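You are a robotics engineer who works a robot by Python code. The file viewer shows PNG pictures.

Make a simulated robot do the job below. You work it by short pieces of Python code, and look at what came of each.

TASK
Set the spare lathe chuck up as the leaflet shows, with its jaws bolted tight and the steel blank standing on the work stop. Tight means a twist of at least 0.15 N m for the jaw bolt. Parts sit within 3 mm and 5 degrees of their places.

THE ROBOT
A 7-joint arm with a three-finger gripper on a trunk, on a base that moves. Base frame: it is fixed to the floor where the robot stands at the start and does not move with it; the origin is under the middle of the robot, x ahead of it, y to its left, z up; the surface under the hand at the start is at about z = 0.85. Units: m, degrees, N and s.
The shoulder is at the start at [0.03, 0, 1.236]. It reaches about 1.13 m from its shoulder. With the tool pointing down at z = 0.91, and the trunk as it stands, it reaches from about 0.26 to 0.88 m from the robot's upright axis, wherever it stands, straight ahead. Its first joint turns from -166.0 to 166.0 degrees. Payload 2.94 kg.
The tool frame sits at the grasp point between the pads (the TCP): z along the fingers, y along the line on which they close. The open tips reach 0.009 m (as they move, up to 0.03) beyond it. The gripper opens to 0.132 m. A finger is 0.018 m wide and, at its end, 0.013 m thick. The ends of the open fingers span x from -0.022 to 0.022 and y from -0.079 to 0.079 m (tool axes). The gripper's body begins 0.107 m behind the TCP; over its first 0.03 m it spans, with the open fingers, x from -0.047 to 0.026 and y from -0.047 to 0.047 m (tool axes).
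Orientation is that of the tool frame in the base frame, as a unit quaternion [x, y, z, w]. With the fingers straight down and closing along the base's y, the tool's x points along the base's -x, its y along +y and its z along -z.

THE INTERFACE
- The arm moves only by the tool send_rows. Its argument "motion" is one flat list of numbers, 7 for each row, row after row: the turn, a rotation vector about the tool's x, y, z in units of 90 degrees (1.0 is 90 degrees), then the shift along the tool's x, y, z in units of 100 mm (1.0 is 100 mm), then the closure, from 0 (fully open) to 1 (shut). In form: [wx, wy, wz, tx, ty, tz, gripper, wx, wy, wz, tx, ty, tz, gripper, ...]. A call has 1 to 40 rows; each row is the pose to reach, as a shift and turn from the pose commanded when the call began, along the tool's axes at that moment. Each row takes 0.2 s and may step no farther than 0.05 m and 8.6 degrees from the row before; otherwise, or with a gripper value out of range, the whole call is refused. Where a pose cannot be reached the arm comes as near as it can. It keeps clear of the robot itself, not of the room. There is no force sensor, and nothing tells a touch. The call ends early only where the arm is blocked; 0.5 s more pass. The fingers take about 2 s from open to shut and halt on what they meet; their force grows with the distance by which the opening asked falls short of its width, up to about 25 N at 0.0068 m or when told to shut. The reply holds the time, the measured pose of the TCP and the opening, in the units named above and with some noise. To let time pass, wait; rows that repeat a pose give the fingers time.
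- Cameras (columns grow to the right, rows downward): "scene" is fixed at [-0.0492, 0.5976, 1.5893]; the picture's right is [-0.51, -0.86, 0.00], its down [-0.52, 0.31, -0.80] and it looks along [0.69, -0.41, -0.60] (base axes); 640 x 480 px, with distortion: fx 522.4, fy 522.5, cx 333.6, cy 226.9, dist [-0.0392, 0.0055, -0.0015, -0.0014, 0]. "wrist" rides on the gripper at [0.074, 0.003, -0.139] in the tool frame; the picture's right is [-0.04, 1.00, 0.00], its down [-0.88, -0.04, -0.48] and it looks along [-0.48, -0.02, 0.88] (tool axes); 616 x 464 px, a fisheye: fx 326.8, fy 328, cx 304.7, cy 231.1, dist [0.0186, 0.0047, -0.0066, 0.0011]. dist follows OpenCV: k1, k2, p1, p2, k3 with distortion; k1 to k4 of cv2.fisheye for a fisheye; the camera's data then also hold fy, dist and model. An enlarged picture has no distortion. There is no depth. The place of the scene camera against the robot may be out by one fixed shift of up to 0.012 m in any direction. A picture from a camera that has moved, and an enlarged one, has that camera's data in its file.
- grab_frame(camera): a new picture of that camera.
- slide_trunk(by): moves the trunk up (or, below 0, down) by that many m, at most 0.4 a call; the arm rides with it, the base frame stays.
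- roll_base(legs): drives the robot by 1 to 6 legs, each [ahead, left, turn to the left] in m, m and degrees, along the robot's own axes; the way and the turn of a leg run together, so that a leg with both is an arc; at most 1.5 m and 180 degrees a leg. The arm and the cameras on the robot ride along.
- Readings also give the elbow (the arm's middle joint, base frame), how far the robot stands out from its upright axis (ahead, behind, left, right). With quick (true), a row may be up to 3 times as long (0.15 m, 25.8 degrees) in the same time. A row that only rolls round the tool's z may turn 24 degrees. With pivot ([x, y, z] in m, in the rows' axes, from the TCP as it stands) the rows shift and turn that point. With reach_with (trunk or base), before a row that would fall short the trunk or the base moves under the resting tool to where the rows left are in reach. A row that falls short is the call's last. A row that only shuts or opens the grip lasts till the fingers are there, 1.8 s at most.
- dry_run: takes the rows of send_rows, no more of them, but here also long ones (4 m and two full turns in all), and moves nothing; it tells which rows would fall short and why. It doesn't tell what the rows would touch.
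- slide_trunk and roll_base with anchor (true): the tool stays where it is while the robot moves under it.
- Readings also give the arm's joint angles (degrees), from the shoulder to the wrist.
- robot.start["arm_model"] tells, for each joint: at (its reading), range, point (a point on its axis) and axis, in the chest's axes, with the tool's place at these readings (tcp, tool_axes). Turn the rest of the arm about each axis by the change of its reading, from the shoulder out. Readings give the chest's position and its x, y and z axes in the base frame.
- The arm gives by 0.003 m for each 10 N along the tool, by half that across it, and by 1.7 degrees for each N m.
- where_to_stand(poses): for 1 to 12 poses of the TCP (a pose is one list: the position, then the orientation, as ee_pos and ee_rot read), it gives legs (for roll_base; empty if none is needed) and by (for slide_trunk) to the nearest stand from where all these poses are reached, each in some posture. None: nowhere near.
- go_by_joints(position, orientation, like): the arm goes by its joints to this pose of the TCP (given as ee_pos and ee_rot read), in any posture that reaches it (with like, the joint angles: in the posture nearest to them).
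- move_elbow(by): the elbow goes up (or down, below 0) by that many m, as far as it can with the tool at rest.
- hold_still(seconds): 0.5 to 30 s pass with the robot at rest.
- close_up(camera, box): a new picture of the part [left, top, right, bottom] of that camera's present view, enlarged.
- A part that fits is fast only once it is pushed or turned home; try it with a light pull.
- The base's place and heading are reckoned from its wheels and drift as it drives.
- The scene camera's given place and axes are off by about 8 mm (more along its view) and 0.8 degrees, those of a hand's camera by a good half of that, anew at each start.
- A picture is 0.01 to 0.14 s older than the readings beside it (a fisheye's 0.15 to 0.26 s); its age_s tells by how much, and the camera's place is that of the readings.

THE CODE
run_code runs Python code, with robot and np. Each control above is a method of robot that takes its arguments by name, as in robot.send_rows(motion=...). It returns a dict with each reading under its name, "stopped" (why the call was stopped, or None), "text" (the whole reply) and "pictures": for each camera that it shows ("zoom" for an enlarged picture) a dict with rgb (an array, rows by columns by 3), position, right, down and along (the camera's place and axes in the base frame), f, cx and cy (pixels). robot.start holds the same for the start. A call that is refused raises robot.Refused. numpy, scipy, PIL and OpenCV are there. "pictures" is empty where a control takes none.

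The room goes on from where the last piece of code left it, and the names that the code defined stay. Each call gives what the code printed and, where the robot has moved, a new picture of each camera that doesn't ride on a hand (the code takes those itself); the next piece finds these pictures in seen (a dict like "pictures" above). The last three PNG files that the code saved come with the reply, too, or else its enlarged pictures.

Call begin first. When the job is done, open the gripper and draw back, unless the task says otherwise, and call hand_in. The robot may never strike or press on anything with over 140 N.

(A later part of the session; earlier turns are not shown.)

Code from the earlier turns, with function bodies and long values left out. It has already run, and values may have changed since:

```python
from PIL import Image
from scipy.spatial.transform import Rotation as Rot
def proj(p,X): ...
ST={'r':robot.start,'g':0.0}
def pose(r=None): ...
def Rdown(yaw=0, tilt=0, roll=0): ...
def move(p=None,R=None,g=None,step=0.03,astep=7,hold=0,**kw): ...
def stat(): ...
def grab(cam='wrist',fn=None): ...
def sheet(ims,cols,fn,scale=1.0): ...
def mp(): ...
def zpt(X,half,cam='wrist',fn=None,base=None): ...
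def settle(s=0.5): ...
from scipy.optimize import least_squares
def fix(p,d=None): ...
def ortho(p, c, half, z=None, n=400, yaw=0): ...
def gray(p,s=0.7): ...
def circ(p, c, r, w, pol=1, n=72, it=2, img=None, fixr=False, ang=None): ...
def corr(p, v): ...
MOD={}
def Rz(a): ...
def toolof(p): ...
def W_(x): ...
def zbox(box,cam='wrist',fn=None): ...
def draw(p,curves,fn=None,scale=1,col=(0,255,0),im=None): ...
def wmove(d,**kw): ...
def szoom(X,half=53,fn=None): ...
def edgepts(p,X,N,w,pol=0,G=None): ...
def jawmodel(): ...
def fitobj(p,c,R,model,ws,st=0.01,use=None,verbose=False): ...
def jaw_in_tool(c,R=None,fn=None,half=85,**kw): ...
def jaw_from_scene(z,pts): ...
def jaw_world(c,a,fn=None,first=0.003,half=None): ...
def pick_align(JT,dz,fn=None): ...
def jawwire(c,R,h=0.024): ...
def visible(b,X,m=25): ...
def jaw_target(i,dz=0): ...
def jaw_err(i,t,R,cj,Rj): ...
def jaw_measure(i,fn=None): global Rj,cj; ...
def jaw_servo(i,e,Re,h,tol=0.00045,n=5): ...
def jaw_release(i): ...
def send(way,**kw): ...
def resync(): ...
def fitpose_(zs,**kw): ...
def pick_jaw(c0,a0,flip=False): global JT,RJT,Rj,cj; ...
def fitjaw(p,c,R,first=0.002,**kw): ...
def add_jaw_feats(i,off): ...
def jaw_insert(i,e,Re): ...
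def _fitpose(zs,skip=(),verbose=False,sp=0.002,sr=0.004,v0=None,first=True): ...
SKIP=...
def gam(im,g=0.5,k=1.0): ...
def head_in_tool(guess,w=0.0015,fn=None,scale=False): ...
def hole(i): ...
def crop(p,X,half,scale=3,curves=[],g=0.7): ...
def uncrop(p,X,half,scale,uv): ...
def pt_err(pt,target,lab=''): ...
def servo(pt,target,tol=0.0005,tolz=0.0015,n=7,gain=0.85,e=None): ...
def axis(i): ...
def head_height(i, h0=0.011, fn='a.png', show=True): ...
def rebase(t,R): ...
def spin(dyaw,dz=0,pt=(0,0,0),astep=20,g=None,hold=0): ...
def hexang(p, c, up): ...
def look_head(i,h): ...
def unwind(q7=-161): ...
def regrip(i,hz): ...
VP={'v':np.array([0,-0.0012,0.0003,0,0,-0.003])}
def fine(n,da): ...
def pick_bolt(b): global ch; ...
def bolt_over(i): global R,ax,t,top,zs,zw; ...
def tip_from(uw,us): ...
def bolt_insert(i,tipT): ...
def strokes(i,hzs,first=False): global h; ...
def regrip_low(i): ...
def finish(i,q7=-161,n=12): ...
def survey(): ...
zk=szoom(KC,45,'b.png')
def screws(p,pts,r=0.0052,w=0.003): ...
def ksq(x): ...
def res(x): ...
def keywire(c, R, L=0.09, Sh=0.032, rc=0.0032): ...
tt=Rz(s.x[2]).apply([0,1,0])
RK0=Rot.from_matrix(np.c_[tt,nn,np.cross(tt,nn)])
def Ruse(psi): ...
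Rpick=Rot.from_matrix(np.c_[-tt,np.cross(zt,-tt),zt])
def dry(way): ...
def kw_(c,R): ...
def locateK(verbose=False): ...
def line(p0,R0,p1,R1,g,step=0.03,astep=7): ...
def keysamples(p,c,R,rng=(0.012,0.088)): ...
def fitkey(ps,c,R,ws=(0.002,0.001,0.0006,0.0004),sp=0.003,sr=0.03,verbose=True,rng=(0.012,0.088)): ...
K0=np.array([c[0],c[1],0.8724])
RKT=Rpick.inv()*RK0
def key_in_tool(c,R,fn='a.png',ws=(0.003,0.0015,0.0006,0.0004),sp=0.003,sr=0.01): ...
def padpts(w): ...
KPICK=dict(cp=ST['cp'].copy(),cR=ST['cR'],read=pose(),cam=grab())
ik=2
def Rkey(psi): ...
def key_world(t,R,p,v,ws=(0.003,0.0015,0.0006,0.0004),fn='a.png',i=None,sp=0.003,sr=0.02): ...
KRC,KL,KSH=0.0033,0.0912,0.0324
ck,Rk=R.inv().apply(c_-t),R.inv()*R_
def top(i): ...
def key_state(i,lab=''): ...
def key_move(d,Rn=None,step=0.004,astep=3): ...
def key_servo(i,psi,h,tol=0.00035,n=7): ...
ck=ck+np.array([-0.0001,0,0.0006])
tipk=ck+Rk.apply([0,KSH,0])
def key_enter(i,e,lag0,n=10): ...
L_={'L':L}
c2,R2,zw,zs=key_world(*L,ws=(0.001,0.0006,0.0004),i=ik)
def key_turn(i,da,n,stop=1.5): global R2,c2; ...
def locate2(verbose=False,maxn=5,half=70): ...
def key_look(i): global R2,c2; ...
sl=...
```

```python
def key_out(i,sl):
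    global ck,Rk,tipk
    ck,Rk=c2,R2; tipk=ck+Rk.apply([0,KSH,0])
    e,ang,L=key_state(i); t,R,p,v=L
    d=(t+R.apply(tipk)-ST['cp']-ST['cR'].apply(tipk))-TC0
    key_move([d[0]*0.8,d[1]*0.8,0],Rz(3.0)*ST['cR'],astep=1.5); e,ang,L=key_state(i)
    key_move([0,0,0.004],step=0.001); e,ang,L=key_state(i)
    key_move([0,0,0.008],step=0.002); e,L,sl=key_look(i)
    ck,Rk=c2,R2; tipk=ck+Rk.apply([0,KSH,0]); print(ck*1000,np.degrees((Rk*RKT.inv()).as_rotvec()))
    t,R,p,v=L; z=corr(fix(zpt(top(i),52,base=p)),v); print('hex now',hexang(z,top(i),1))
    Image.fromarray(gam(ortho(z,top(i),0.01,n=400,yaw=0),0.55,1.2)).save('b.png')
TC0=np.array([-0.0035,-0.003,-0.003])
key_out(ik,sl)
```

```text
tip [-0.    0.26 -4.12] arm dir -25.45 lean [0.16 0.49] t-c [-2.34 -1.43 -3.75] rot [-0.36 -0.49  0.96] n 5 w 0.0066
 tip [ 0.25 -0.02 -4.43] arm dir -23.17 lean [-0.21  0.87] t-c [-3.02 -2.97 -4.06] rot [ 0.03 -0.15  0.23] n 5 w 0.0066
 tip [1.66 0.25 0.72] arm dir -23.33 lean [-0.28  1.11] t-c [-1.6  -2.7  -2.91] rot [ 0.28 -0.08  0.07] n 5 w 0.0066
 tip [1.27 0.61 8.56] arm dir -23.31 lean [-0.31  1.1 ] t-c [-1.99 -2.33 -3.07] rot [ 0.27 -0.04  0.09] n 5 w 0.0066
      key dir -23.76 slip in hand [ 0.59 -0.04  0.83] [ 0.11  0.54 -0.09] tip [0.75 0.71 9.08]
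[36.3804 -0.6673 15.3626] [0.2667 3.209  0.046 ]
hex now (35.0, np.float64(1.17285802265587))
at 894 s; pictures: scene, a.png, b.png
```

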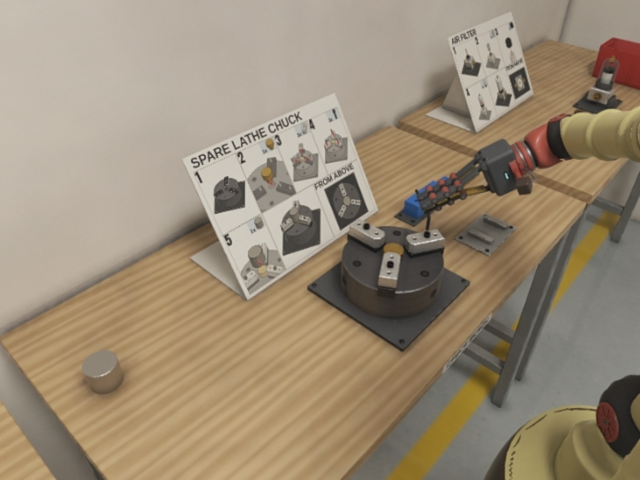

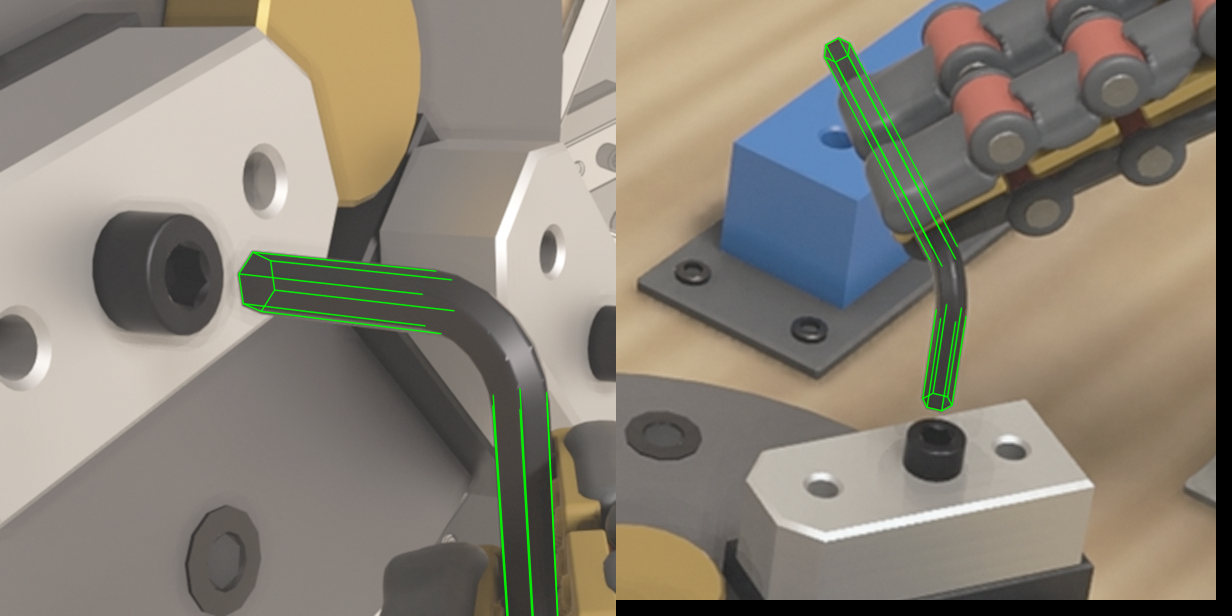

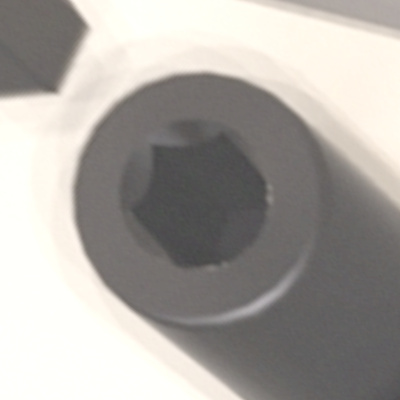

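```python
def key_goto(i,psi):
    global c2,R2
    key_move([0,0,0.025],step=0.01)
    tp=ST['cp']+ST['cR'].apply(tipk); Rn=Rz(-0.2)*Rkey(psi)
    key_move(top(i)+[0,0,0.033]-TC0-tp,Rn,step=0.015,astep=5); key_move([0,0,-0.018],step=0.006); stat()
    c2,R2=ck,Rk; e,L,sl=key_look(i)
    t,R,p,v=L; z=corr(fix(zpt(top(i),52,base=p)),v); print('hex',hexang(z,top(i),1))
    Image.fromarray(gam(ortho(z,top(i),0.01,n=400,yaw=0),0.55,1.2)).save('b.png'); return e,L
ik=1; e,L=key_goto(ik,97)
```

```text
pos [0.5279 0.1041 1.0363] yaw 7.46 err mm [-3.19 -0.17 -4.07] rot err [ 0.04  0.51 -0.28] w 0.0066 q [12.9, -14.4, 50.1, 80.7, 56.7, 89.7, -32.8] t 899.2
 tip [-0.66  0.86 15.94] arm dir 6.96 lean [-0.09 -0.01] t-c [-4.16 -2.14 -2.06] rot [-0.01  0.09  0.16] n 7 w 0.0066
      key dir 6.94 slip in hand [-0.09  0.    0.05] [-0.    0.03 -0.04] tip [-0.69  0.9  15.98]
hex (6.0, np.float64(1.3181171076481748))
at 899 s; pictures: scene, a.png, b.png
```

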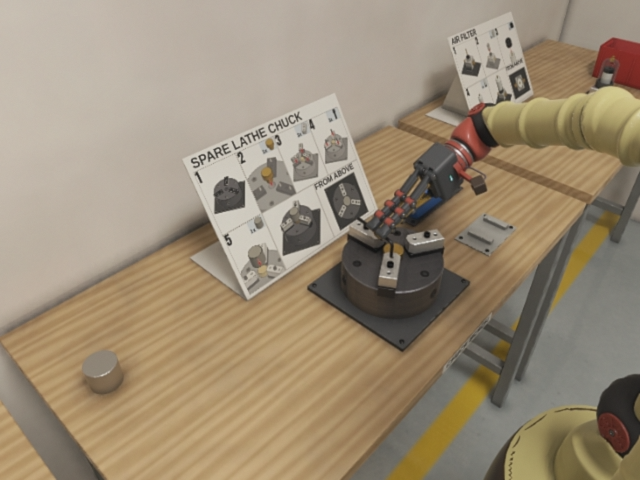

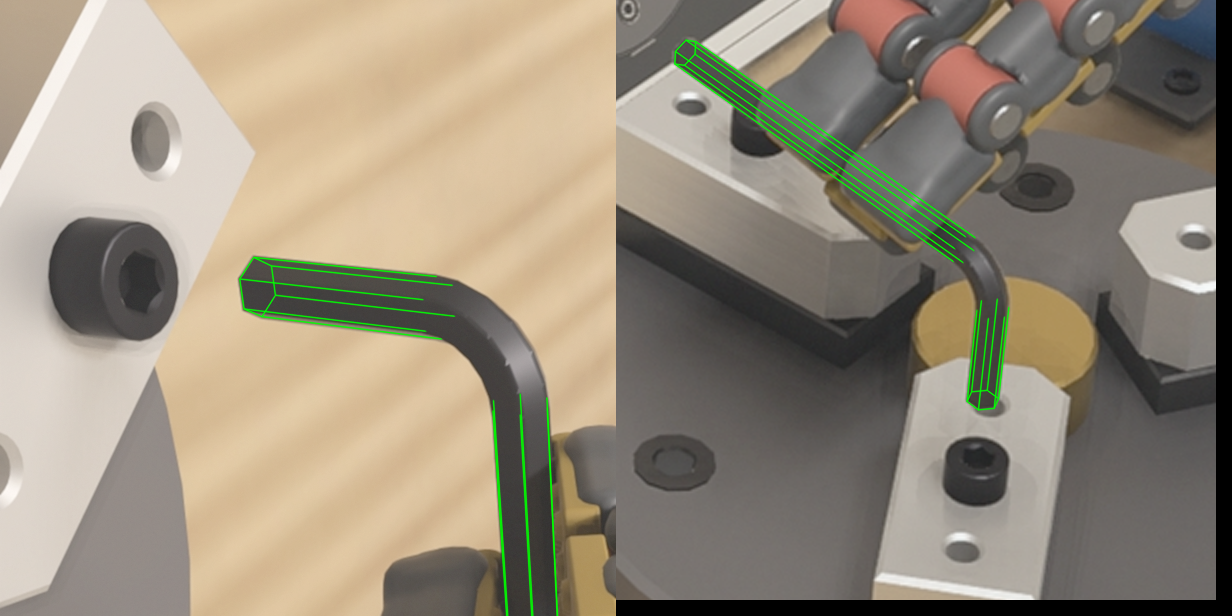

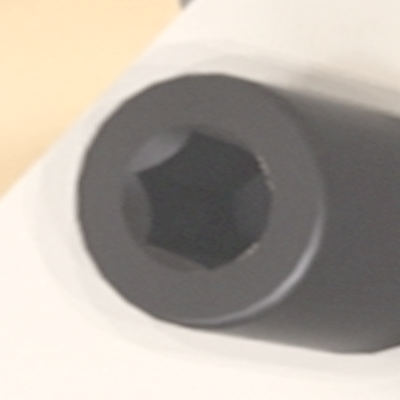

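```python
def key_insert(i,psi):
    global TC0
    e,ang,L,ok=key_servo(i,psi,0.006,tol=0.0012,n=3); e,ang,L,ok=key_servo(i,psi,0.0015,tol=0.0004)
    t,R,p,v=L; lag0=(t+R.apply(tipk)-ST['cp']-ST['cR'].apply(tipk))[2]; L_['L']=L
    e,ok=key_enter(i,e,lag0,n=14); print('in',ok)
    t,R,p,v=L_['L']; TC0=t+R.apply(tipk)-ST['cp']-ST['cR'].apply(tipk)
    if ok: key_move([0,0,-0.001],step=0.001)
    e,L,sl=key_look(i); return ok
ok=key_insert(ik,97)
```

```text
tip [-0.69  0.84 15.95] arm dir 6.97 lean [-0.07 -0.  ] t-c [-4.19 -2.16 -2.05] rot [-0.    0.07  0.17] n 7 w 0.0066
 tip [ 0.48 -0.52  5.98] arm dir 6.98 lean [-0.07 -0.05] t-c [-3.71 -2.67 -2.07] rot [-0.05  0.07  0.18] n 6 w 0.0066
 tip [ 0.49 -0.51  5.97] arm dir 6.98 lean [-0.07 -0.05] t-c [-3.71 -2.67 -2.08] rot [-0.05  0.07  0.18] n 6 w 0.0066
 tip [-0.24  0.21  0.83] arm dir 6.98 lean [-0.1  -0.01] t-c [-3.95 -2.46 -2.75] rot [-0.01  0.1   0.18] n 7 w 0.0066
press 0.0 tip [-0.55  0.5   0.08] arm dir 6.93 lean [-0.02  0.04] t-c [-4.42 -2.02 -2.3 ] rot [0.04 0.02 0.13] n 6 w 0.0066
press 0.5 tip [ 0.04  0.22 -1.84] arm dir 7.16 lean [-0.32 -0.2 ] t-c [-4.22 -1.95 -3.02] rot [-0.2   0.32  0.37] n 5 w 0.0066
press -0.3 tip [-0.02  0.24 -3.83] arm dir 7.04 lean [-0.07 -0.12] t-c [-4.25 -1.77 -3.81] rot [-0.12  0.07  0.24] n 6 w 0.0066
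in True
 tip [-0.05  0.27 -3.72] arm dir 7.03 lean [-0.03 -0.11] t-c [-4.28 -1.75 -2.7 ] rot [-0.1   0.03  0.23] n 6 w 0.0066
      key dir 7.16 slip in hand [-1.71  0.18  0.17] [-0.1   0.08 -0.29] tip [-0.15  1.02 -3.49]
at 906 s; pictures: scene, a.png
```

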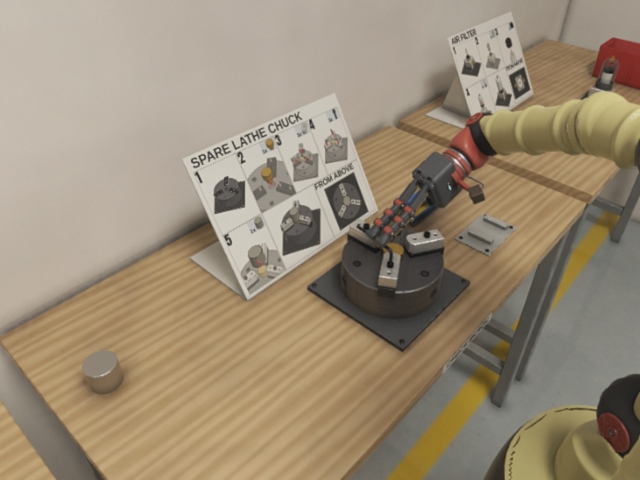

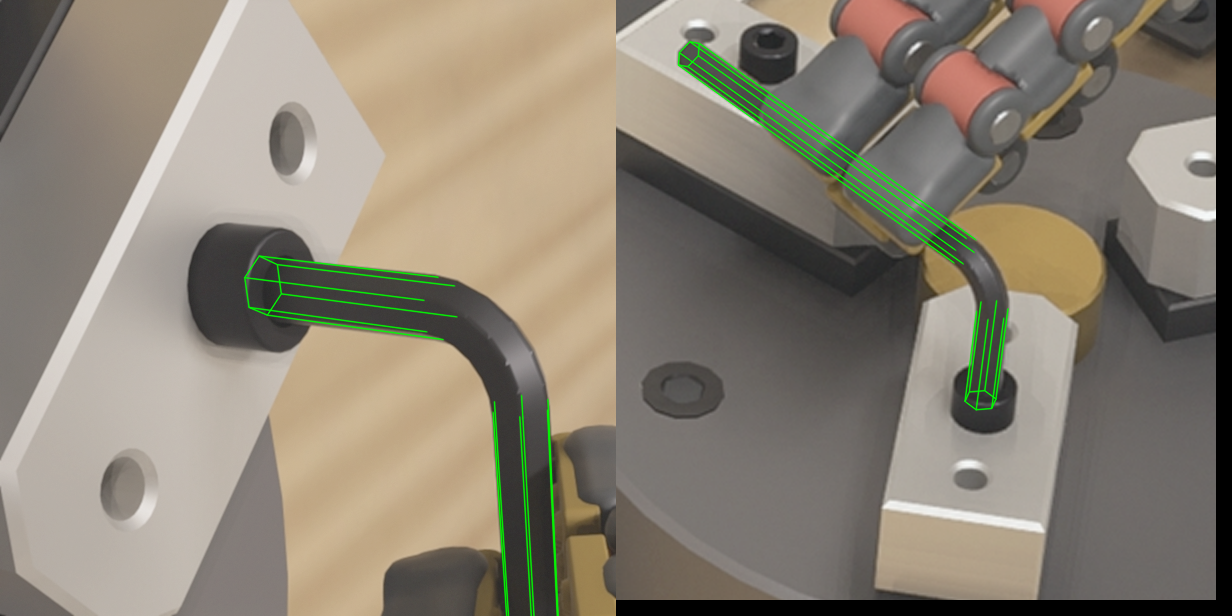

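```python
def key_tighten(i):
    for k in range(9):
        hd=ST['cR'].apply([0,0,1])*[1,1,0]; hd/=np.linalg.norm(hd)
        d=-hd*0.0006 if k in (1,2) else np.zeros(3)
        key_move(d+[0,0,-0.0001],Rz(-4)*ST['cR'],astep=1.5); e,L,sl=key_look(i)
        if abs(sl[1])>3.5 or e[2]>-0.003: break
    return sl
sl=key_tighten(ik)
```

```text
tip [-0.04  0.08 -4.55] arm dir 3.25 lean [-0.17  0.27] t-c [-4.28 -1.94 -3.43] rot [0.27 0.17 0.45] n 6 w 0.0066
      key dir 3.29 slip in hand [-0.27  0.06  0.05] [-0.03  0.02 -0.16] tip [-0.06  0.1  -4.46]
 tip [ 0.09  0.58 -4.63] arm dir -0.57 lean [0.39 0.07] t-c [-4.13 -0.84 -3.41] rot [ 0.07 -0.39  0.63] n 5 w 0.0066
      key dir 0.59 slip in hand [-0.57  1.16 -0.28] [-0.09 -0.21 -0.71] tip [-0.04  0.17 -4.46]
 tip [ 0.3   0.83 -4.66] arm dir -4.31 lean [0.49 0.24] t-c [-3.88  0.01 -3.34] rot [ 0.24 -0.5   0.9 ] n 6 w 0.0066
      key dir -2.92 slip in hand [ 0.1   1.41 -0.33] [-0.05 -0.2  -0.73] tip [ 0.01  0.04 -4.47]
 tip [ 0.31  0.95 -4.57] arm dir -8.52 lean [0.29 0.31] t-c [-3.86  0.13 -3.15] rot [ 0.31 -0.29  0.68] n 6 w 0.0068
      key dir -7.06 slip in hand [ 0.32  1.44 -0.45] [-0.02 -0.25 -0.84] tip [-0.07 -0.06 -4.37]
 tip [ 0.44  0.85 -4.76] arm dir -12.62 lean [0.42 0.14] t-c [-3.73  0.03 -3.24] rot [ 0.14 -0.43  0.58] n 6 w 0.0065
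      key dir -11.23 slip in hand [ 0.37  1.47 -0.25] [-0.06 -0.1  -0.84] tip [-0.06 -0.07 -4.43]
 tip [ 0.5   1.   -4.66] arm dir -16.39 lean [0.22 0.32] t-c [-3.68  0.18 -3.04] rot [ 0.32 -0.22  0.81] n 5 w 0.0065
      key dir -14.79 slip in hand [-0.22  1.59 -0.4 ] [-0.04 -0.23 -1.  ] tip [-0.    0.24 -4.37]
  few features ['s0', 's1']
Traceback (most recent call last):
  File "code109", line 6, in key_tighten
    key_move(d+[0,0,-0.0001],Rz(-4)*ST['cR'],astep=1.5); e,L,sl=key_look(i)
                                                                ~~~~~~~~^^^
  File "code103", line 25, in key_look
    e,ang,L=key_state(i)
            ~~~~~~~~~^^^
  File "code99", line 6, in key_state
    t,R,p,v=locate2(); e=t+R.apply(tipk)-top(i); Rw=R*Rk; a=Rw.apply([1,0,0]); s_=Rw.apply([0,1,0])
            ~~~~~~~^^
  File "code103", line 19, in locate2
    if p['nfeat']<3: print('  few features',ob); raise RuntimeError('no fix')
                                                 ^^^^^^^^^^^^^^^^^^^^^^^^^^^^
RuntimeError: no fix
at 916 s; pictures: scene, a.png
```

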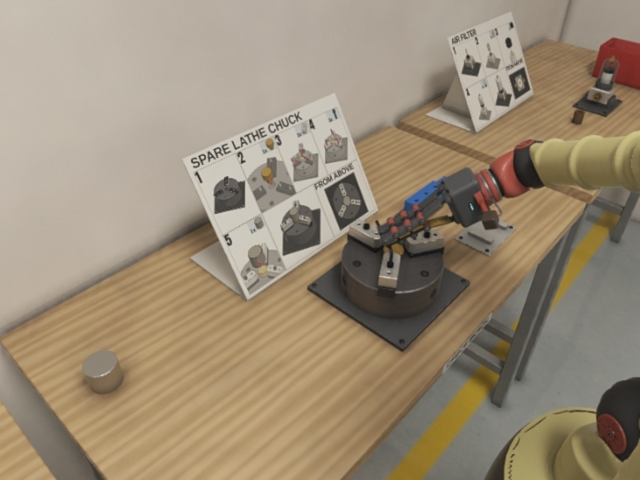

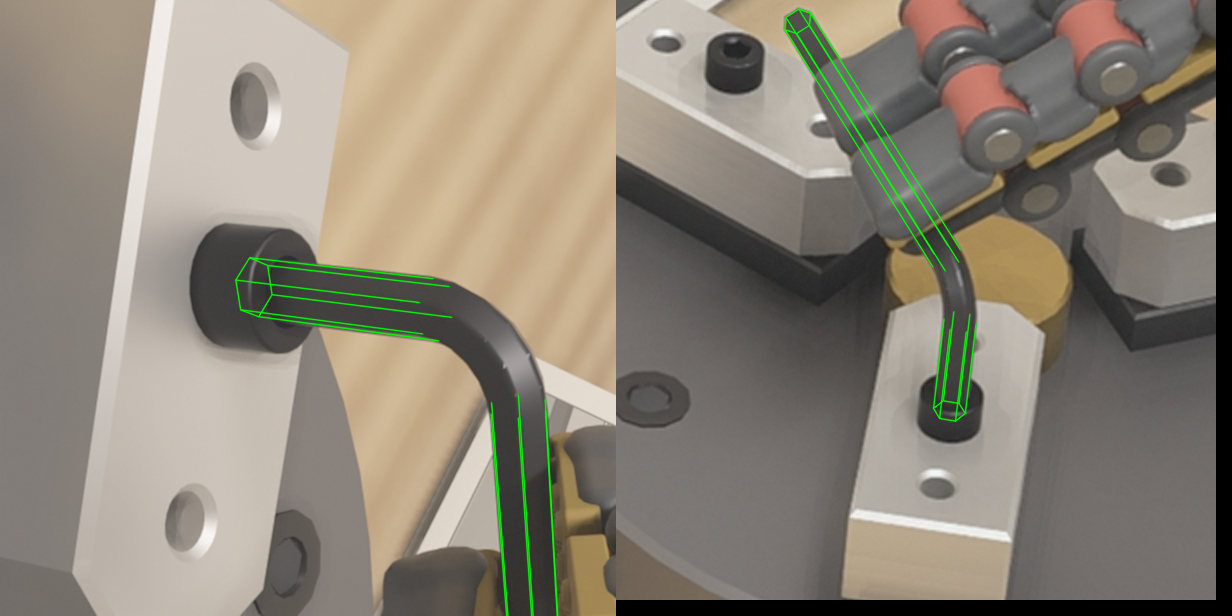

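```python
def _fitpose(zs,skip=(),verbose=False,sp=0.002,sr=0.004,v0=None,first=True):
    v=np.zeros(6) if v0 is None else v0.copy(); vp=v.copy() if v0 is not None else np.zeros(6)
    for z in zs: gray(z)
    for stage in ((0,0.5,1,2) if first else (1,2)):
        ob=[]
        for z in zs:
            p=corr(z,v); H,Wd=z['rgb'].shape[:2]
            for n,(c,r,po,w) in MOD.items():
                if n in skip or (stage==0 and n[0]!='s'): continue
                u=proj(p,W_(c))
                if not(0<u[0]<Wd and 0<u[1]<H): continue
                if stage==0.5 and n[0]=='j':
                    cc,rr,e,fr=circ(p,W_(c),r-0.0002,0.0015,pol=0,it=3)
                    if fr>0.5 and abs(rr-r)<0.0007: ob.append((z,n,proj(p,cc),0.3))
                    continue
                cc,rr,e,fr=circ(p,W_(c),r,0.003 if stage==0 else w,pol=po,it=3 if stage==0 else 2)
                if n[:2]=='sp':
                    if fr>0.65 and abs(rr-r)<0.0006 and e<0.2: ob.append((z,n,proj(p,cc),0.4))
                elif fr>0.8 and abs(rr-r)<0.00025 and e<0.11: ob.append((z,n,proj(p,cc),1))
                elif n[0]=='s' and fr>0.5 and abs(rr-r)<0.0003: ob.append((z,n,proj(p,cc),0.5))
        if not ob: continue
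        f=lambda v:np.r_[np.concatenate([wt*(proj(corr(z,v),W_(MOD[n][0]))-u)/(z['f']*0.00015) for z,n,u,wt in ob]),(v-vp)[:3]/sp,(v-vp)[3:]/sr]
        s=least_squares(f,v,loss='soft_l1',x_scale=1e-3); v=s.x
    if not ob: return v,[]
    if verbose: print([o[1] for o in ob],'rms',np.sqrt(np.mean(s.fun[:-6]**2)).round(2),v[:3]*1000,np.degrees(v[3:]))
    return v,[o[1] for o in ob]
e,L,sl=key_look(ik)
for k in range(2):
    key_move([0,0,-0.0001],Rz(-4)*ST['cR'],astep=1.5); e,L,sl=key_look(ik)
```

```text
tip [ 0.64  1.   -4.58] arm dir -20.46 lean [0.08 0.32] t-c [-3.54  0.18 -2.86] rot [ 0.32 -0.08  0.74] n 7 w 0.0069
      key dir -18.73 slip in hand [-0.34  1.76 -0.38] [-0.05 -0.22 -1.11] tip [ 0.03  0.26 -4.23]
 tip [ 0.77  1.03 -4.63] arm dir -23.88 lean [0.31 0.28] t-c [-3.4   0.21 -2.81] rot [ 0.27 -0.32  1.32] n 7 w 0.0063
      key dir -22.21 slip in hand [ 0.17  1.73 -0.35] [-0.   -0.2  -1.04] tip [-0.02  0.15 -4.3 ]
 tip [ 1.02  1.06 -4.66] arm dir -28.38 lean [0.31 0.02] t-c [-3.16  0.25 -2.74] rot [ 0.02 -0.31  0.82] n 7 w 0.0067
      key dir -26.32 slip in hand [ 0.32  2.15 -0.41] [-0.01 -0.22 -1.34] tip [-0.1  -0.01 -4.19]
at 919 s; pictures: scene, a.png
```

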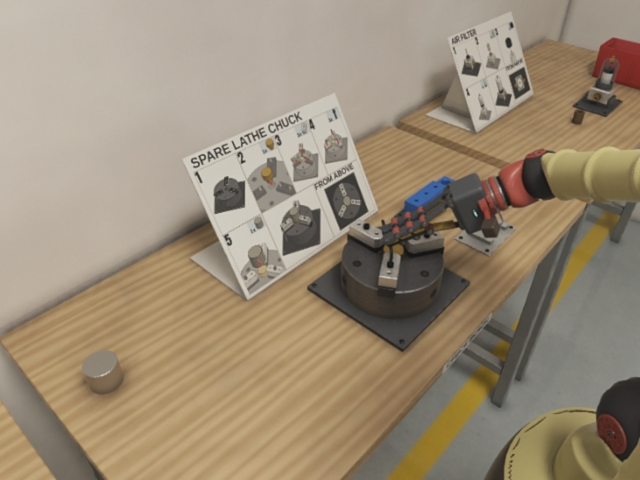

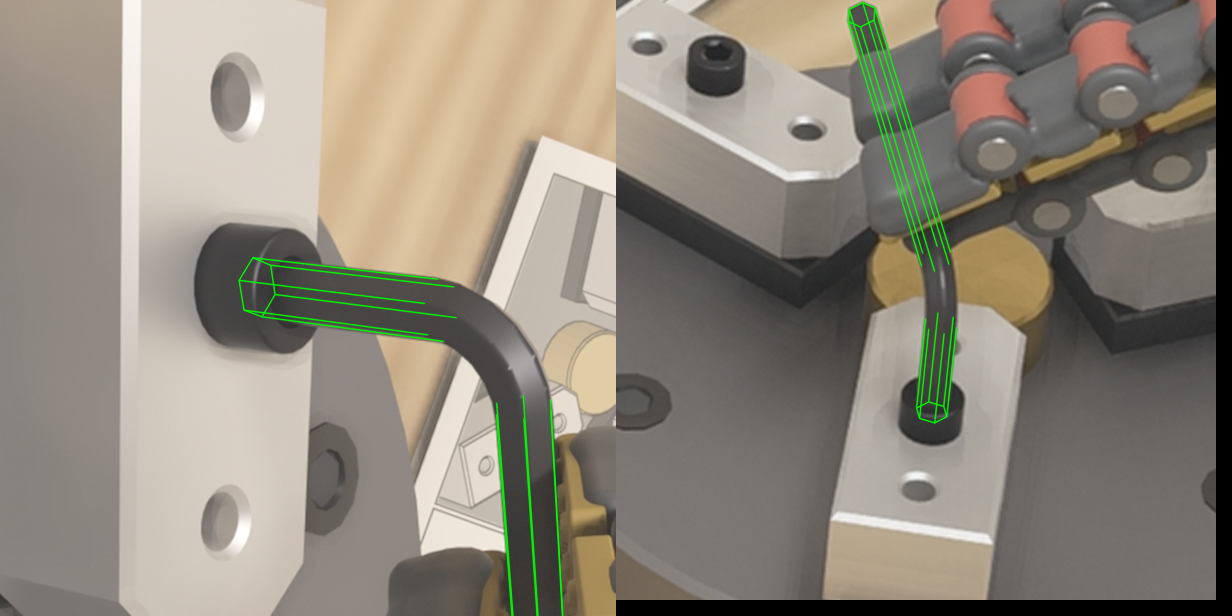

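```python
key_out(ik,sl)
Image.open('b.png').save('c.png')
TC0=np.array([-0.0037,-0.0025,-0.0025])
ik=0; e,L=key_goto(ik,101)
```

```text
tip [-0.11 -0.   -4.2 ] arm dir -26.32 lean [-0.41  0.06] t-c [-3.16  0.23 -2.76] rot [ 0.03 -0.39  0.82] n 7 w 0.0067
 tip [ 0.26  0.02 -4.47] arm dir -23.63 lean [-1.14  0.15] t-c [-3.66 -1.35 -3.03] rot [0.16 0.34 0.51] n 7 w 0.0066
 tip [2.49 0.57 0.13] arm dir -24.02 lean [-0.71  0.28] t-c [-1.43 -0.8  -2.43] rot [ 0.28 -0.09  0.12] n 7 w 0.0066
 tip [ 1.87 -0.9   8.34] arm dir -23.97 lean [-0.71  0.28] t-c [-2.05 -2.27 -2.22] rot [ 0.29 -0.1   0.17] n 7 w 0.0066
      key dir -24.22 slip in hand [1.33 0.1  0.54] [ 0.01  0.41 -0.02] tip [ 1.32 -1.24  8.72]
[36.3818 -0.4683 14.0025] [1.906  5.4605 0.2435]
hex now (36.0, np.float64(1.1614834406448382))
pos [0.6455 0.08   1.0328] yaw 12.33 err mm [-1.89  2.87 -6.64] rot err [-0.11  0.32 -0.38] w 0.0066 q [13.1, 6.9, 42.1, 62.5, 57.7, 94.4, -31.0] t 930.1
 tip [ 0.65  1.12 14.95] arm dir 11.00 lean [0.5  0.17] t-c [-3.05 -1.38 -2.55] rot [ 0.17 -0.5   0.2 ] n 4 w 0.0066
      key dir 11.06 slip in hand [-0.66 -0.04 -0.14] [ 0.07 -0.19  0.14] tip [ 0.64  1.53 14.72]
hex (16.0, np.float64(1.3447176745433513))
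at 930 s; pictures: scene, c.png, a.png, b.png
```

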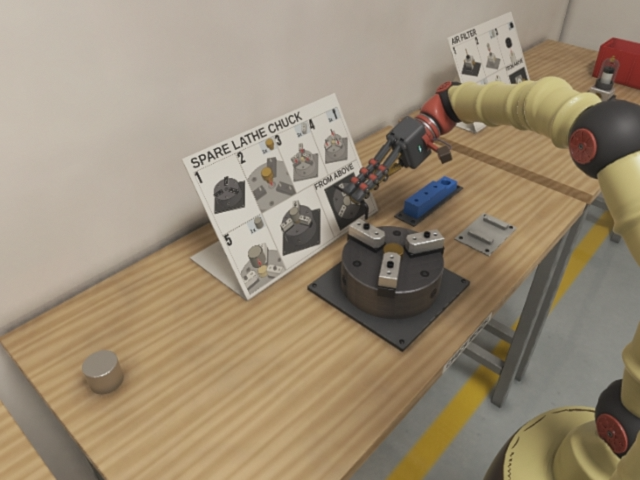

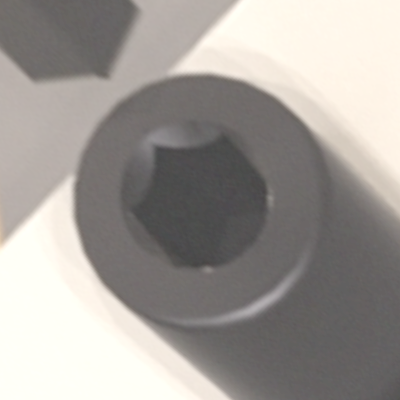

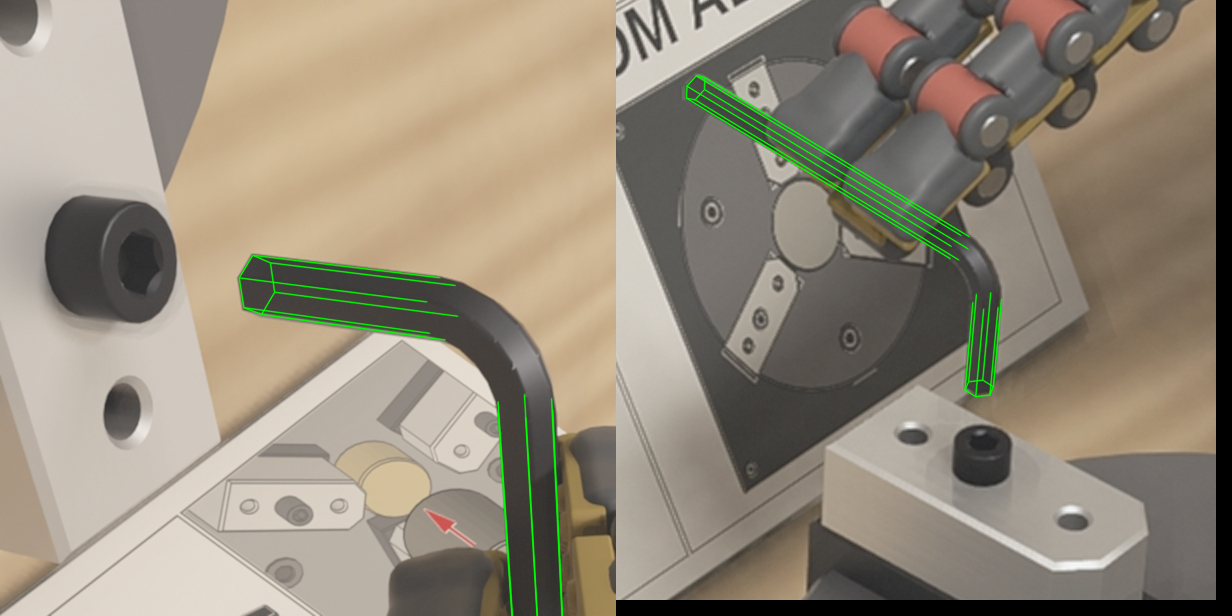

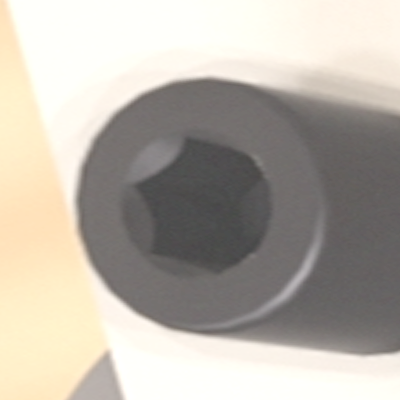

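```python
ck,Rk=(ck+c2)/2,Rot.from_rotvec((R2*Rk.inv()).as_rotvec()*0.6)*Rk; tipk=ck+Rk.apply([0,KSH,0])
ok=key_insert(ik,104)
```

```text
tip [ 0.65  1.36 14.84] arm dir 11.04 lean [0.54 0.57] t-c [-3.04 -1.38 -2.55] rot [ 0.17 -0.5   0.2 ] n 4 w 0.0066
 tip [-1.76 -0.15  6.45] arm dir 13.94 lean [-0.31  0.28] t-c [-4.8  -1.53 -2.1 ] rot [ 0.48 -0.18  0.14] n 4 w 0.0066
 tip [-0.2   0.26  6.72] arm dir 13.93 lean [-0.26  0.31] t-c [-4.65 -1.24 -1.47] rot [ 0.5  -0.23  0.14] n 4 w 0.0066
 tip [-0.24  0.26  6.73] arm dir 13.94 lean [-0.22  0.32] t-c [-4.69 -1.24 -1.46] rot [ 0.52 -0.27  0.14] n 4 w 0.0066
 tip [0.61 0.58 0.89] arm dir 13.95 lean [-0.29  0.34] t-c [-4.09 -0.66 -2.07] rot [ 0.54 -0.2   0.16] n 4 w 0.0066
 tip [ 0.56 -0.    1.19] arm dir 13.94 lean [-0.29  0.3 ] t-c [-3.64 -0.78 -2.25] rot [ 0.5  -0.2   0.15] n 4 w 0.0066
 tip [ 0.26 -0.08  1.59] arm dir 13.94 lean [-0.22  0.32] t-c [-3.5  -0.86 -2.1 ] rot [ 0.51 -0.27  0.15] n 4 w 0.0066
press 0.0 tip [-0.15 -0.19  1.26] arm dir 13.92 lean [-0.21  0.32] t-c [-3.73 -1.03 -1.23] rot [ 0.52 -0.28  0.13] n 4 w 0.0066
press 0.9 tip [-0.17 -0.18  1.24] arm dir 13.92 lean [-0.17  0.35] t-c [-3.86 -1.15 -1.25] rot [ 0.54 -0.32  0.12] n 4 w 0.0066
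press 0.9 tip [-0.12 -0.18  1.23] arm dir 13.93 lean [-0.25  0.3 ] t-c [-3.92 -1.27 -1.26] rot [ 0.5  -0.24  0.14] n 4 w 0.0066
press 0.8 tip [0.97 0.19 0.61] arm dir 13.95 lean [-0.28  0.34] t-c [-2.92 -1.03 -1.88] rot [ 0.54 -0.21  0.15] n 4 w 0.0066
press 0.2 tip [-0.31 -0.08 -0.53] arm dir 13.85 lean [-0.32  0.41] t-c [-3.52 -1.16 -1.82] rot [ 0.6  -0.17  0.05] n 4 w 0.0066
press 0.3 tip [-0.28  0.02 -2.24] arm dir 13.92 lean [-0.24  0.3 ] t-c [-3.71 -1.12 -2.33] rot [ 0.5  -0.25  0.13] n 4 w 0.0066
press -0.2 tip [-0.21  0.1  -3.6 ] arm dir 14.03 lean [-0.29  0.24] t-c [-3.83 -1.02 -2.49] rot [ 0.44 -0.2   0.23] n 4 w 0.0066
in True
 tip [-0.23  0.09 -4.48] arm dir 13.94 lean [-0.24  0.32] t-c [-3.85 -1.04 -2.37] rot [ 0.52 -0.25  0.14] n 4 w 0.0066
      key dir 13.76 slip in hand [-0.9  -0.22  0.07] [-0.04 -0.    0.42] tip [-0.29  0.97 -4.68]
at 944 s; pictures: scene, a.png
```

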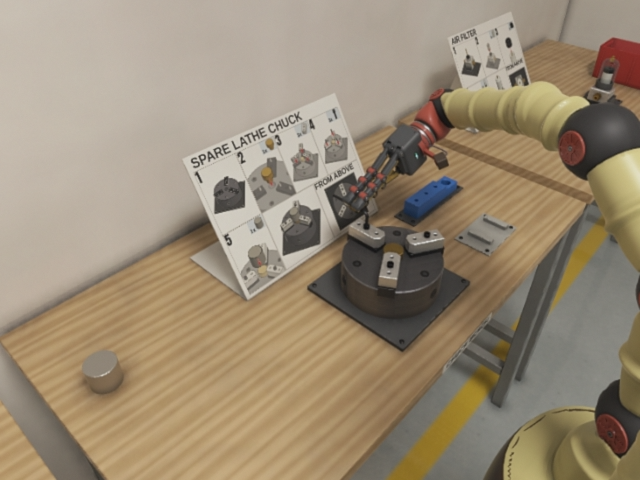

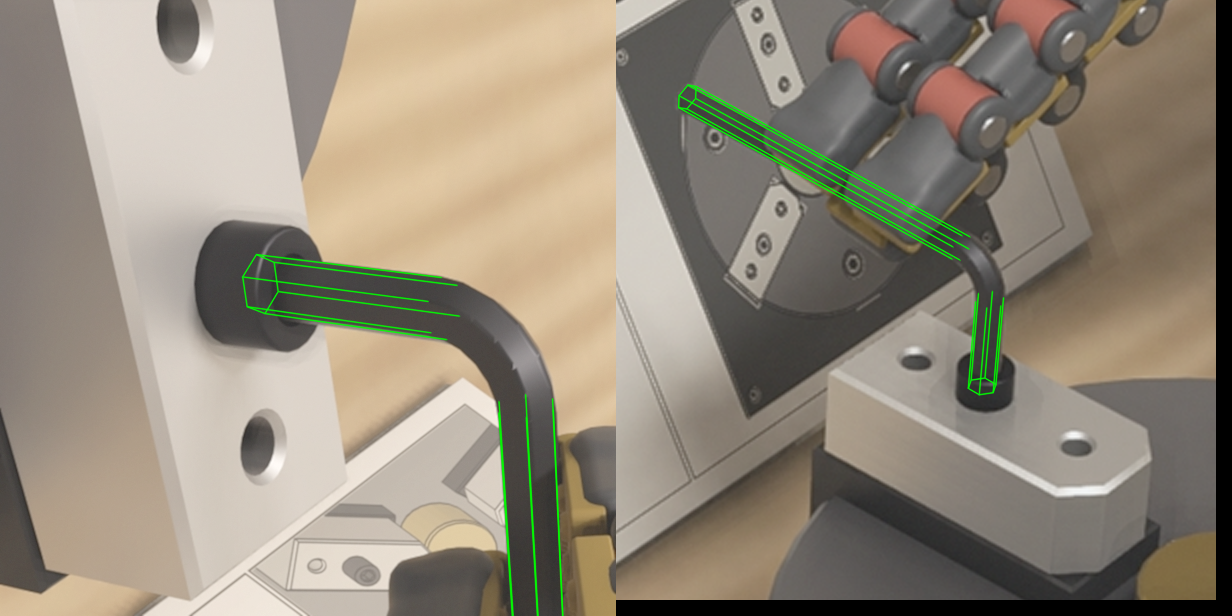

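```python
sl=key_tighten(ik)
if abs(sl[1])<3.0:
    key_move([0,0,-0.0001],Rz(-4)*ST['cR'],astep=1.5); e,L,sl=key_look(ik)
```

```text
tip [-0.02 -0.2  -4.43] arm dir 10.10 lean [-0.45 -0.  ] t-c [-3.64 -1.33 -2.22] rot [ 0.16 -0.05  0.31] n 4 w 0.0066
      key dir 10.04 slip in hand [-1.63 -0.02  0.26] [-0.05  0.06  0.17] tip [-0.19  0.89 -4.44]
 tip [-0.28 -0.01 -4.11] arm dir 6.71 lean [-0.16  0.3 ] t-c [-3.94 -0.54 -1.8 ] rot [ 0.43 -0.35  0.91] n 4 w 0.0066
      key dir 6.86 slip in hand [-1.43  0.01 -0.16] [-0.05 -0.2   0.24] tip [-0.18  0.92 -4.39]
 tip [-0.23  0.02 -4.18] arm dir 2.67 lean [-0.27  0.4 ] t-c [-3.89  0.09 -1.77] rot [ 0.49 -0.25  0.87] n 4 w 0.0066
      key dir 3.16 slip in hand [-1.76  0.43 -0.08] [-0.02 -0.16 -0.36] tip [-0.27  0.62 -4.13]
 tip [-0.2   0.02 -4.21] arm dir -1.15 lean [-0.25  0.27] t-c [-3.86  0.09 -1.7 ] rot [ 0.33 -0.28  1.06] n 4 w 0.0066
      key dir -0.71 slip in hand [-1.33  0.35 -0.13] [ 0.   -0.16 -0.23] tip [-0.18  0.48 -4.23]
 tip [ 0.02  0.26 -4.43] arm dir -5.24 lean [-0.49  0.46] t-c [-3.64  0.33 -1.82] rot [ 0.49 -0.04  0.96] n 5 w 0.0066
      key dir -4.44 slip in hand [-2.11  0.78 -0.01] [-0.04 -0.09 -0.97] tip [-0.11  0.57 -4.02]
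 tip [ 0.16  0.33 -4.59] arm dir -9.60 lean [-0.36  0.2 ] t-c [-3.5   0.4  -1.88] rot [ 0.18 -0.17  0.6 ] n 5 w 0.0066
      key dir -8.46 slip in hand [-2.06  1.16 -0.05] [-0.03 -0.16 -1.17] tip [-0.1   0.43 -4.14]
 tip [ 0.25  0.45 -4.6 ] arm dir -13.13 lean [-0.33  0.19] t-c [-3.41  0.52 -1.79] rot [ 0.14 -0.2   1.07] n 5 w 0.0066
      key dir -11.04 slip in hand [-5.29  2.3   0.49] [-0.34  0.03 -2.66] tip [-0.17  1.2  -3.14]
 tip [ 0.39  0.58 -4.72] arm dir -17.33 lean [-0.37  0.29] t-c [-3.27  0.65 -1.81] rot [ 0.2  -0.16  0.87] n 5 w 0.0066
      key dir -16.05 slip in hand [-1.03  1.27 -0.23] [ 0.14 -0.21 -1.04] tip [-0.15  0.29 -4.42]
 tip [ 0.56  0.63 -4.73] arm dir -21.36 lean [-0.28  0.38] t-c [-3.1   0.7  -1.72] rot [ 0.26 -0.24  0.84] n 5 w 0.0066
      key dir -19.88 slip in hand [-0.65  1.51 -0.25] [ 0.09 -0.17 -1.04] tip [-0.09  0.2  -4.39]
 tip [ 0.87  0.86 -4.87] arm dir -25.12 lean [-0.2   0.49] t-c [-2.79  0.93 -1.76] rot [ 0.33 -0.31  1.08] n 5 w 0.0066
      key dir -23.25 slip in hand [-0.35  1.9  -0.36] [ 0.1  -0.22 -1.24] tip [-0.05  0.17 -4.48]
at 958 s; pictures: scene, a.png
```

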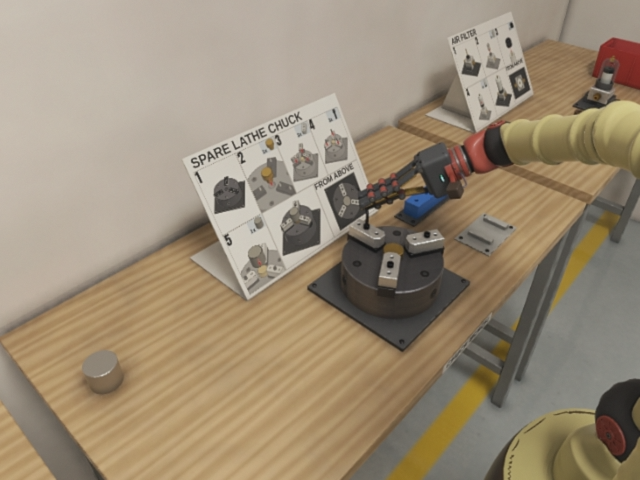

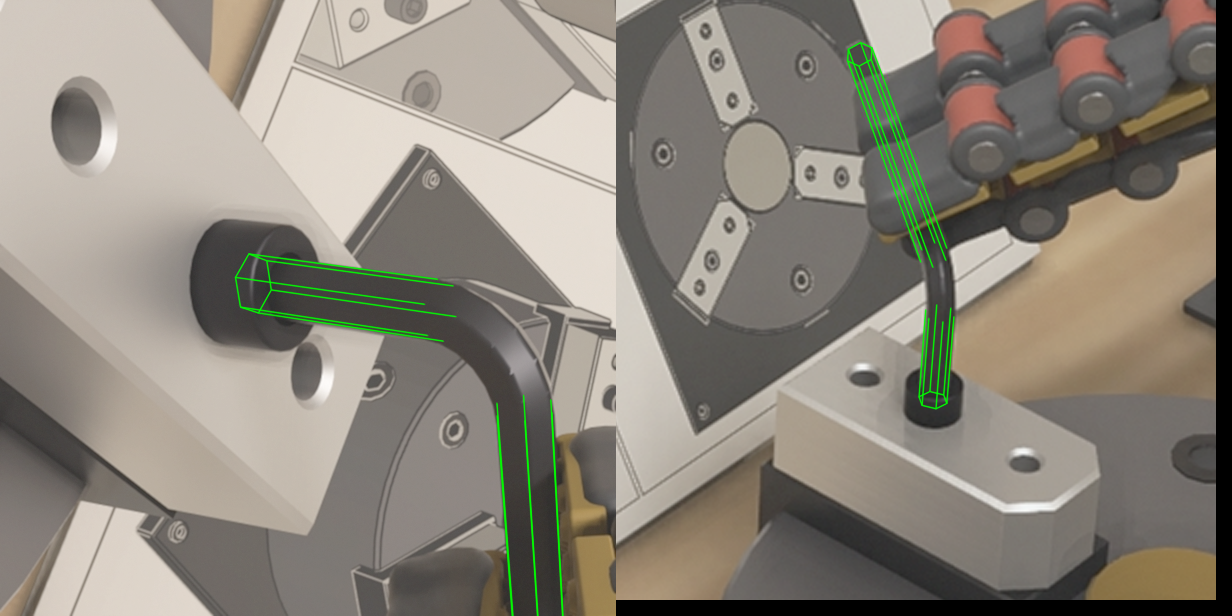

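```python
key_out(ik,sl)
key_move([0,0,0.05],step=0.01)
move([0.56,-0.08,1.11],Rdown(0),step=0.02,astep=6); move([0.54,-0.22,1.08],Rdown(106),step=0.03)
Rput=RK0*Rk.inv(); Pput=K0-Rput.apply(ck); print(np.degrees((Rpick.inv()*Rput).as_rotvec()))
offK=KPICK['cp']-(K0-Rpick.apply([0.0370,-0.0007,0.017])); print(offK)
dry([(Pput+[0,0,0.06],Rput,1.0),(Pput,Rput,1.0)])
```

```text
tip [-0.05  0.15 -4.44] arm dir -23.25 lean [-0.59  0.99] t-c [-2.79  0.9  -1.73] rot [ 0.32 -0.31  1.08] n 5 w 0.0066
 tip [ 0.09 -0.31 -4.92] arm dir -20.93 lean [-1.46  1.22] t-c [-3.47 -1.1  -2.21] rot [0.59 0.54 0.41] n 5 w 0.0066
 tip [ 0.06 -0.37 -4.69] arm dir -20.95 lean [-1.25  0.63] t-c [-3.51 -1.16 -5.97] rot [0.   0.33 0.4 ] n 5 w 0.0066
 tip [ 1.65 -1.23  6.1 ] arm dir -21.08 lean [-1.02  0.69] t-c [-1.92 -2.02 -3.18] rot [0.05 0.1  0.26] n 5 w 0.0066
      key dir -20.96 slip in hand [-1.05  0.41  0.65] [-0.    0.33 -0.67] tip [ 1.32 -0.88  6.73]
[36.5098 -0.4558 12.1633] [0.0857 7.7482 0.3191]
hex now (43.0, np.float64(1.453230636065206))
[-0.0857 -7.7482 -0.3191]
[0.0007 0.0047 0.0057]
every row is in reach
at 973 s; pictures: scene, a.png, b.png
```

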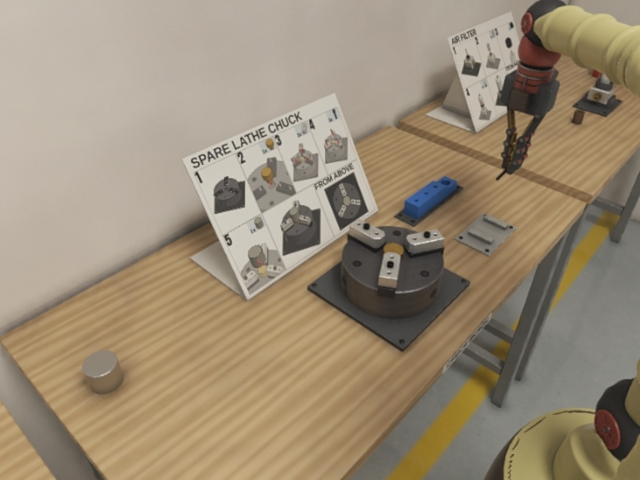

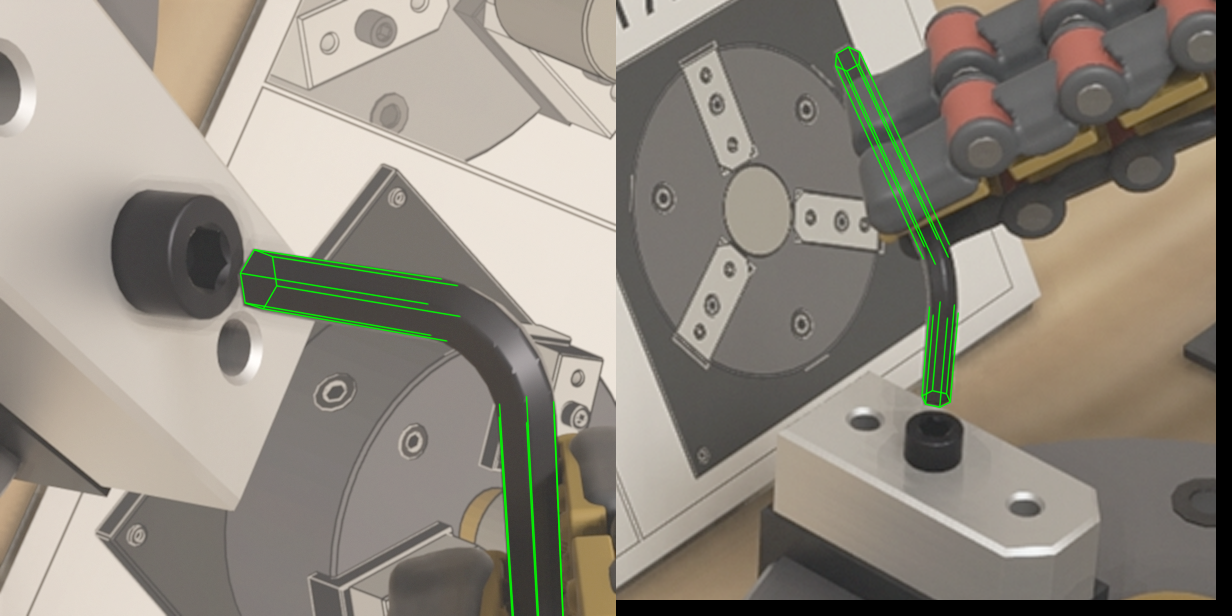

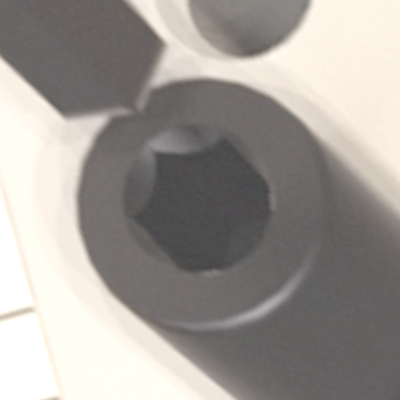

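```python
Rp=KPICK['cR']*Rpick.inv()*Rput
move(Pput+offK+[0,0,0.07],Rp,step=0.02,astep=6); wmove([0,0,-50],step=0.008);settle();stat()
# the key's first place as the scene camera saw it
K0s,RK0s=fitkey([zk],K0,RK0,ws=(0.002,0.001,0.0006),sp=0.002,sr=0.003); print('scene offset',(K0s-K0)*1000)
def put_check():
    t,R,p,v=locateK(True); c=t+R.apply(ck); Rw=R*Rk
    zs=szoom(K0+tt*0.035+[0,0,0.008],40); cs,Rs=fitkey([zs],c+(K0s-K0),Rw,ws=(0.003,0.0015,0.001,0.0006),sp=0.002,sr=0.005)
    print('by screws',((c-K0)*1000).round(1),np.degrees((Rw*RK0.inv()).as_rotvec()).round(1),'by scene',((cs-K0s)*1000).round(1),'read',((mp()+pose()[1].apply(ck)-KPICK['read'][0]-KPICK['read'][1].apply([0.037,-0.0007,0.017]))*1000).round(1))
    z=corr(fix(zpt(K0+tt*0.035,110,base=p)),v)
    sheet([crop(zs,K0+tt*0.035+[0,0,0.008],140,2.2,kw_(K0s,RK0)),draw(z,kw_(K0,RK0),im=gam(z['rgb'],0.75))],2,'a.png')
    return cs-K0s,c-K0
d1,d2=put_check()
```

```text
pos [ 0.548  -0.2513  0.9063] yaw 106.74 err mm [-0.03  1.45 -6.2 ] rot err [-0.03 -0.38 -0.25] w 0.0066 q [39.2, -15.6, 50.9, 84.6, 36.4, 54.9, -167.8] t 977.5
  key fit {0: (60, 0.11), 1: (48, 0.08), 2: (10, -0.02), 3: (15, -0.03)}
scene offset [ 3.8965 -7.2993 -6.5509]
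3 [ 1.7714 -2.3923 -3.3372] [-0.1459  0.0194 -0.223 ]
  key fit {0: (55, 0.06), 1: (21, 0.08), 2: (10, 0.0), 3: (15, -0.02)}
by screws [ 2.8  2.8 16.1] [-0.1  0.1  0.2] by scene [ 2.  -0.3 17.1] read [ 0.5  0.2 18.9]
at 977 s; pictures: scene, a.png
```

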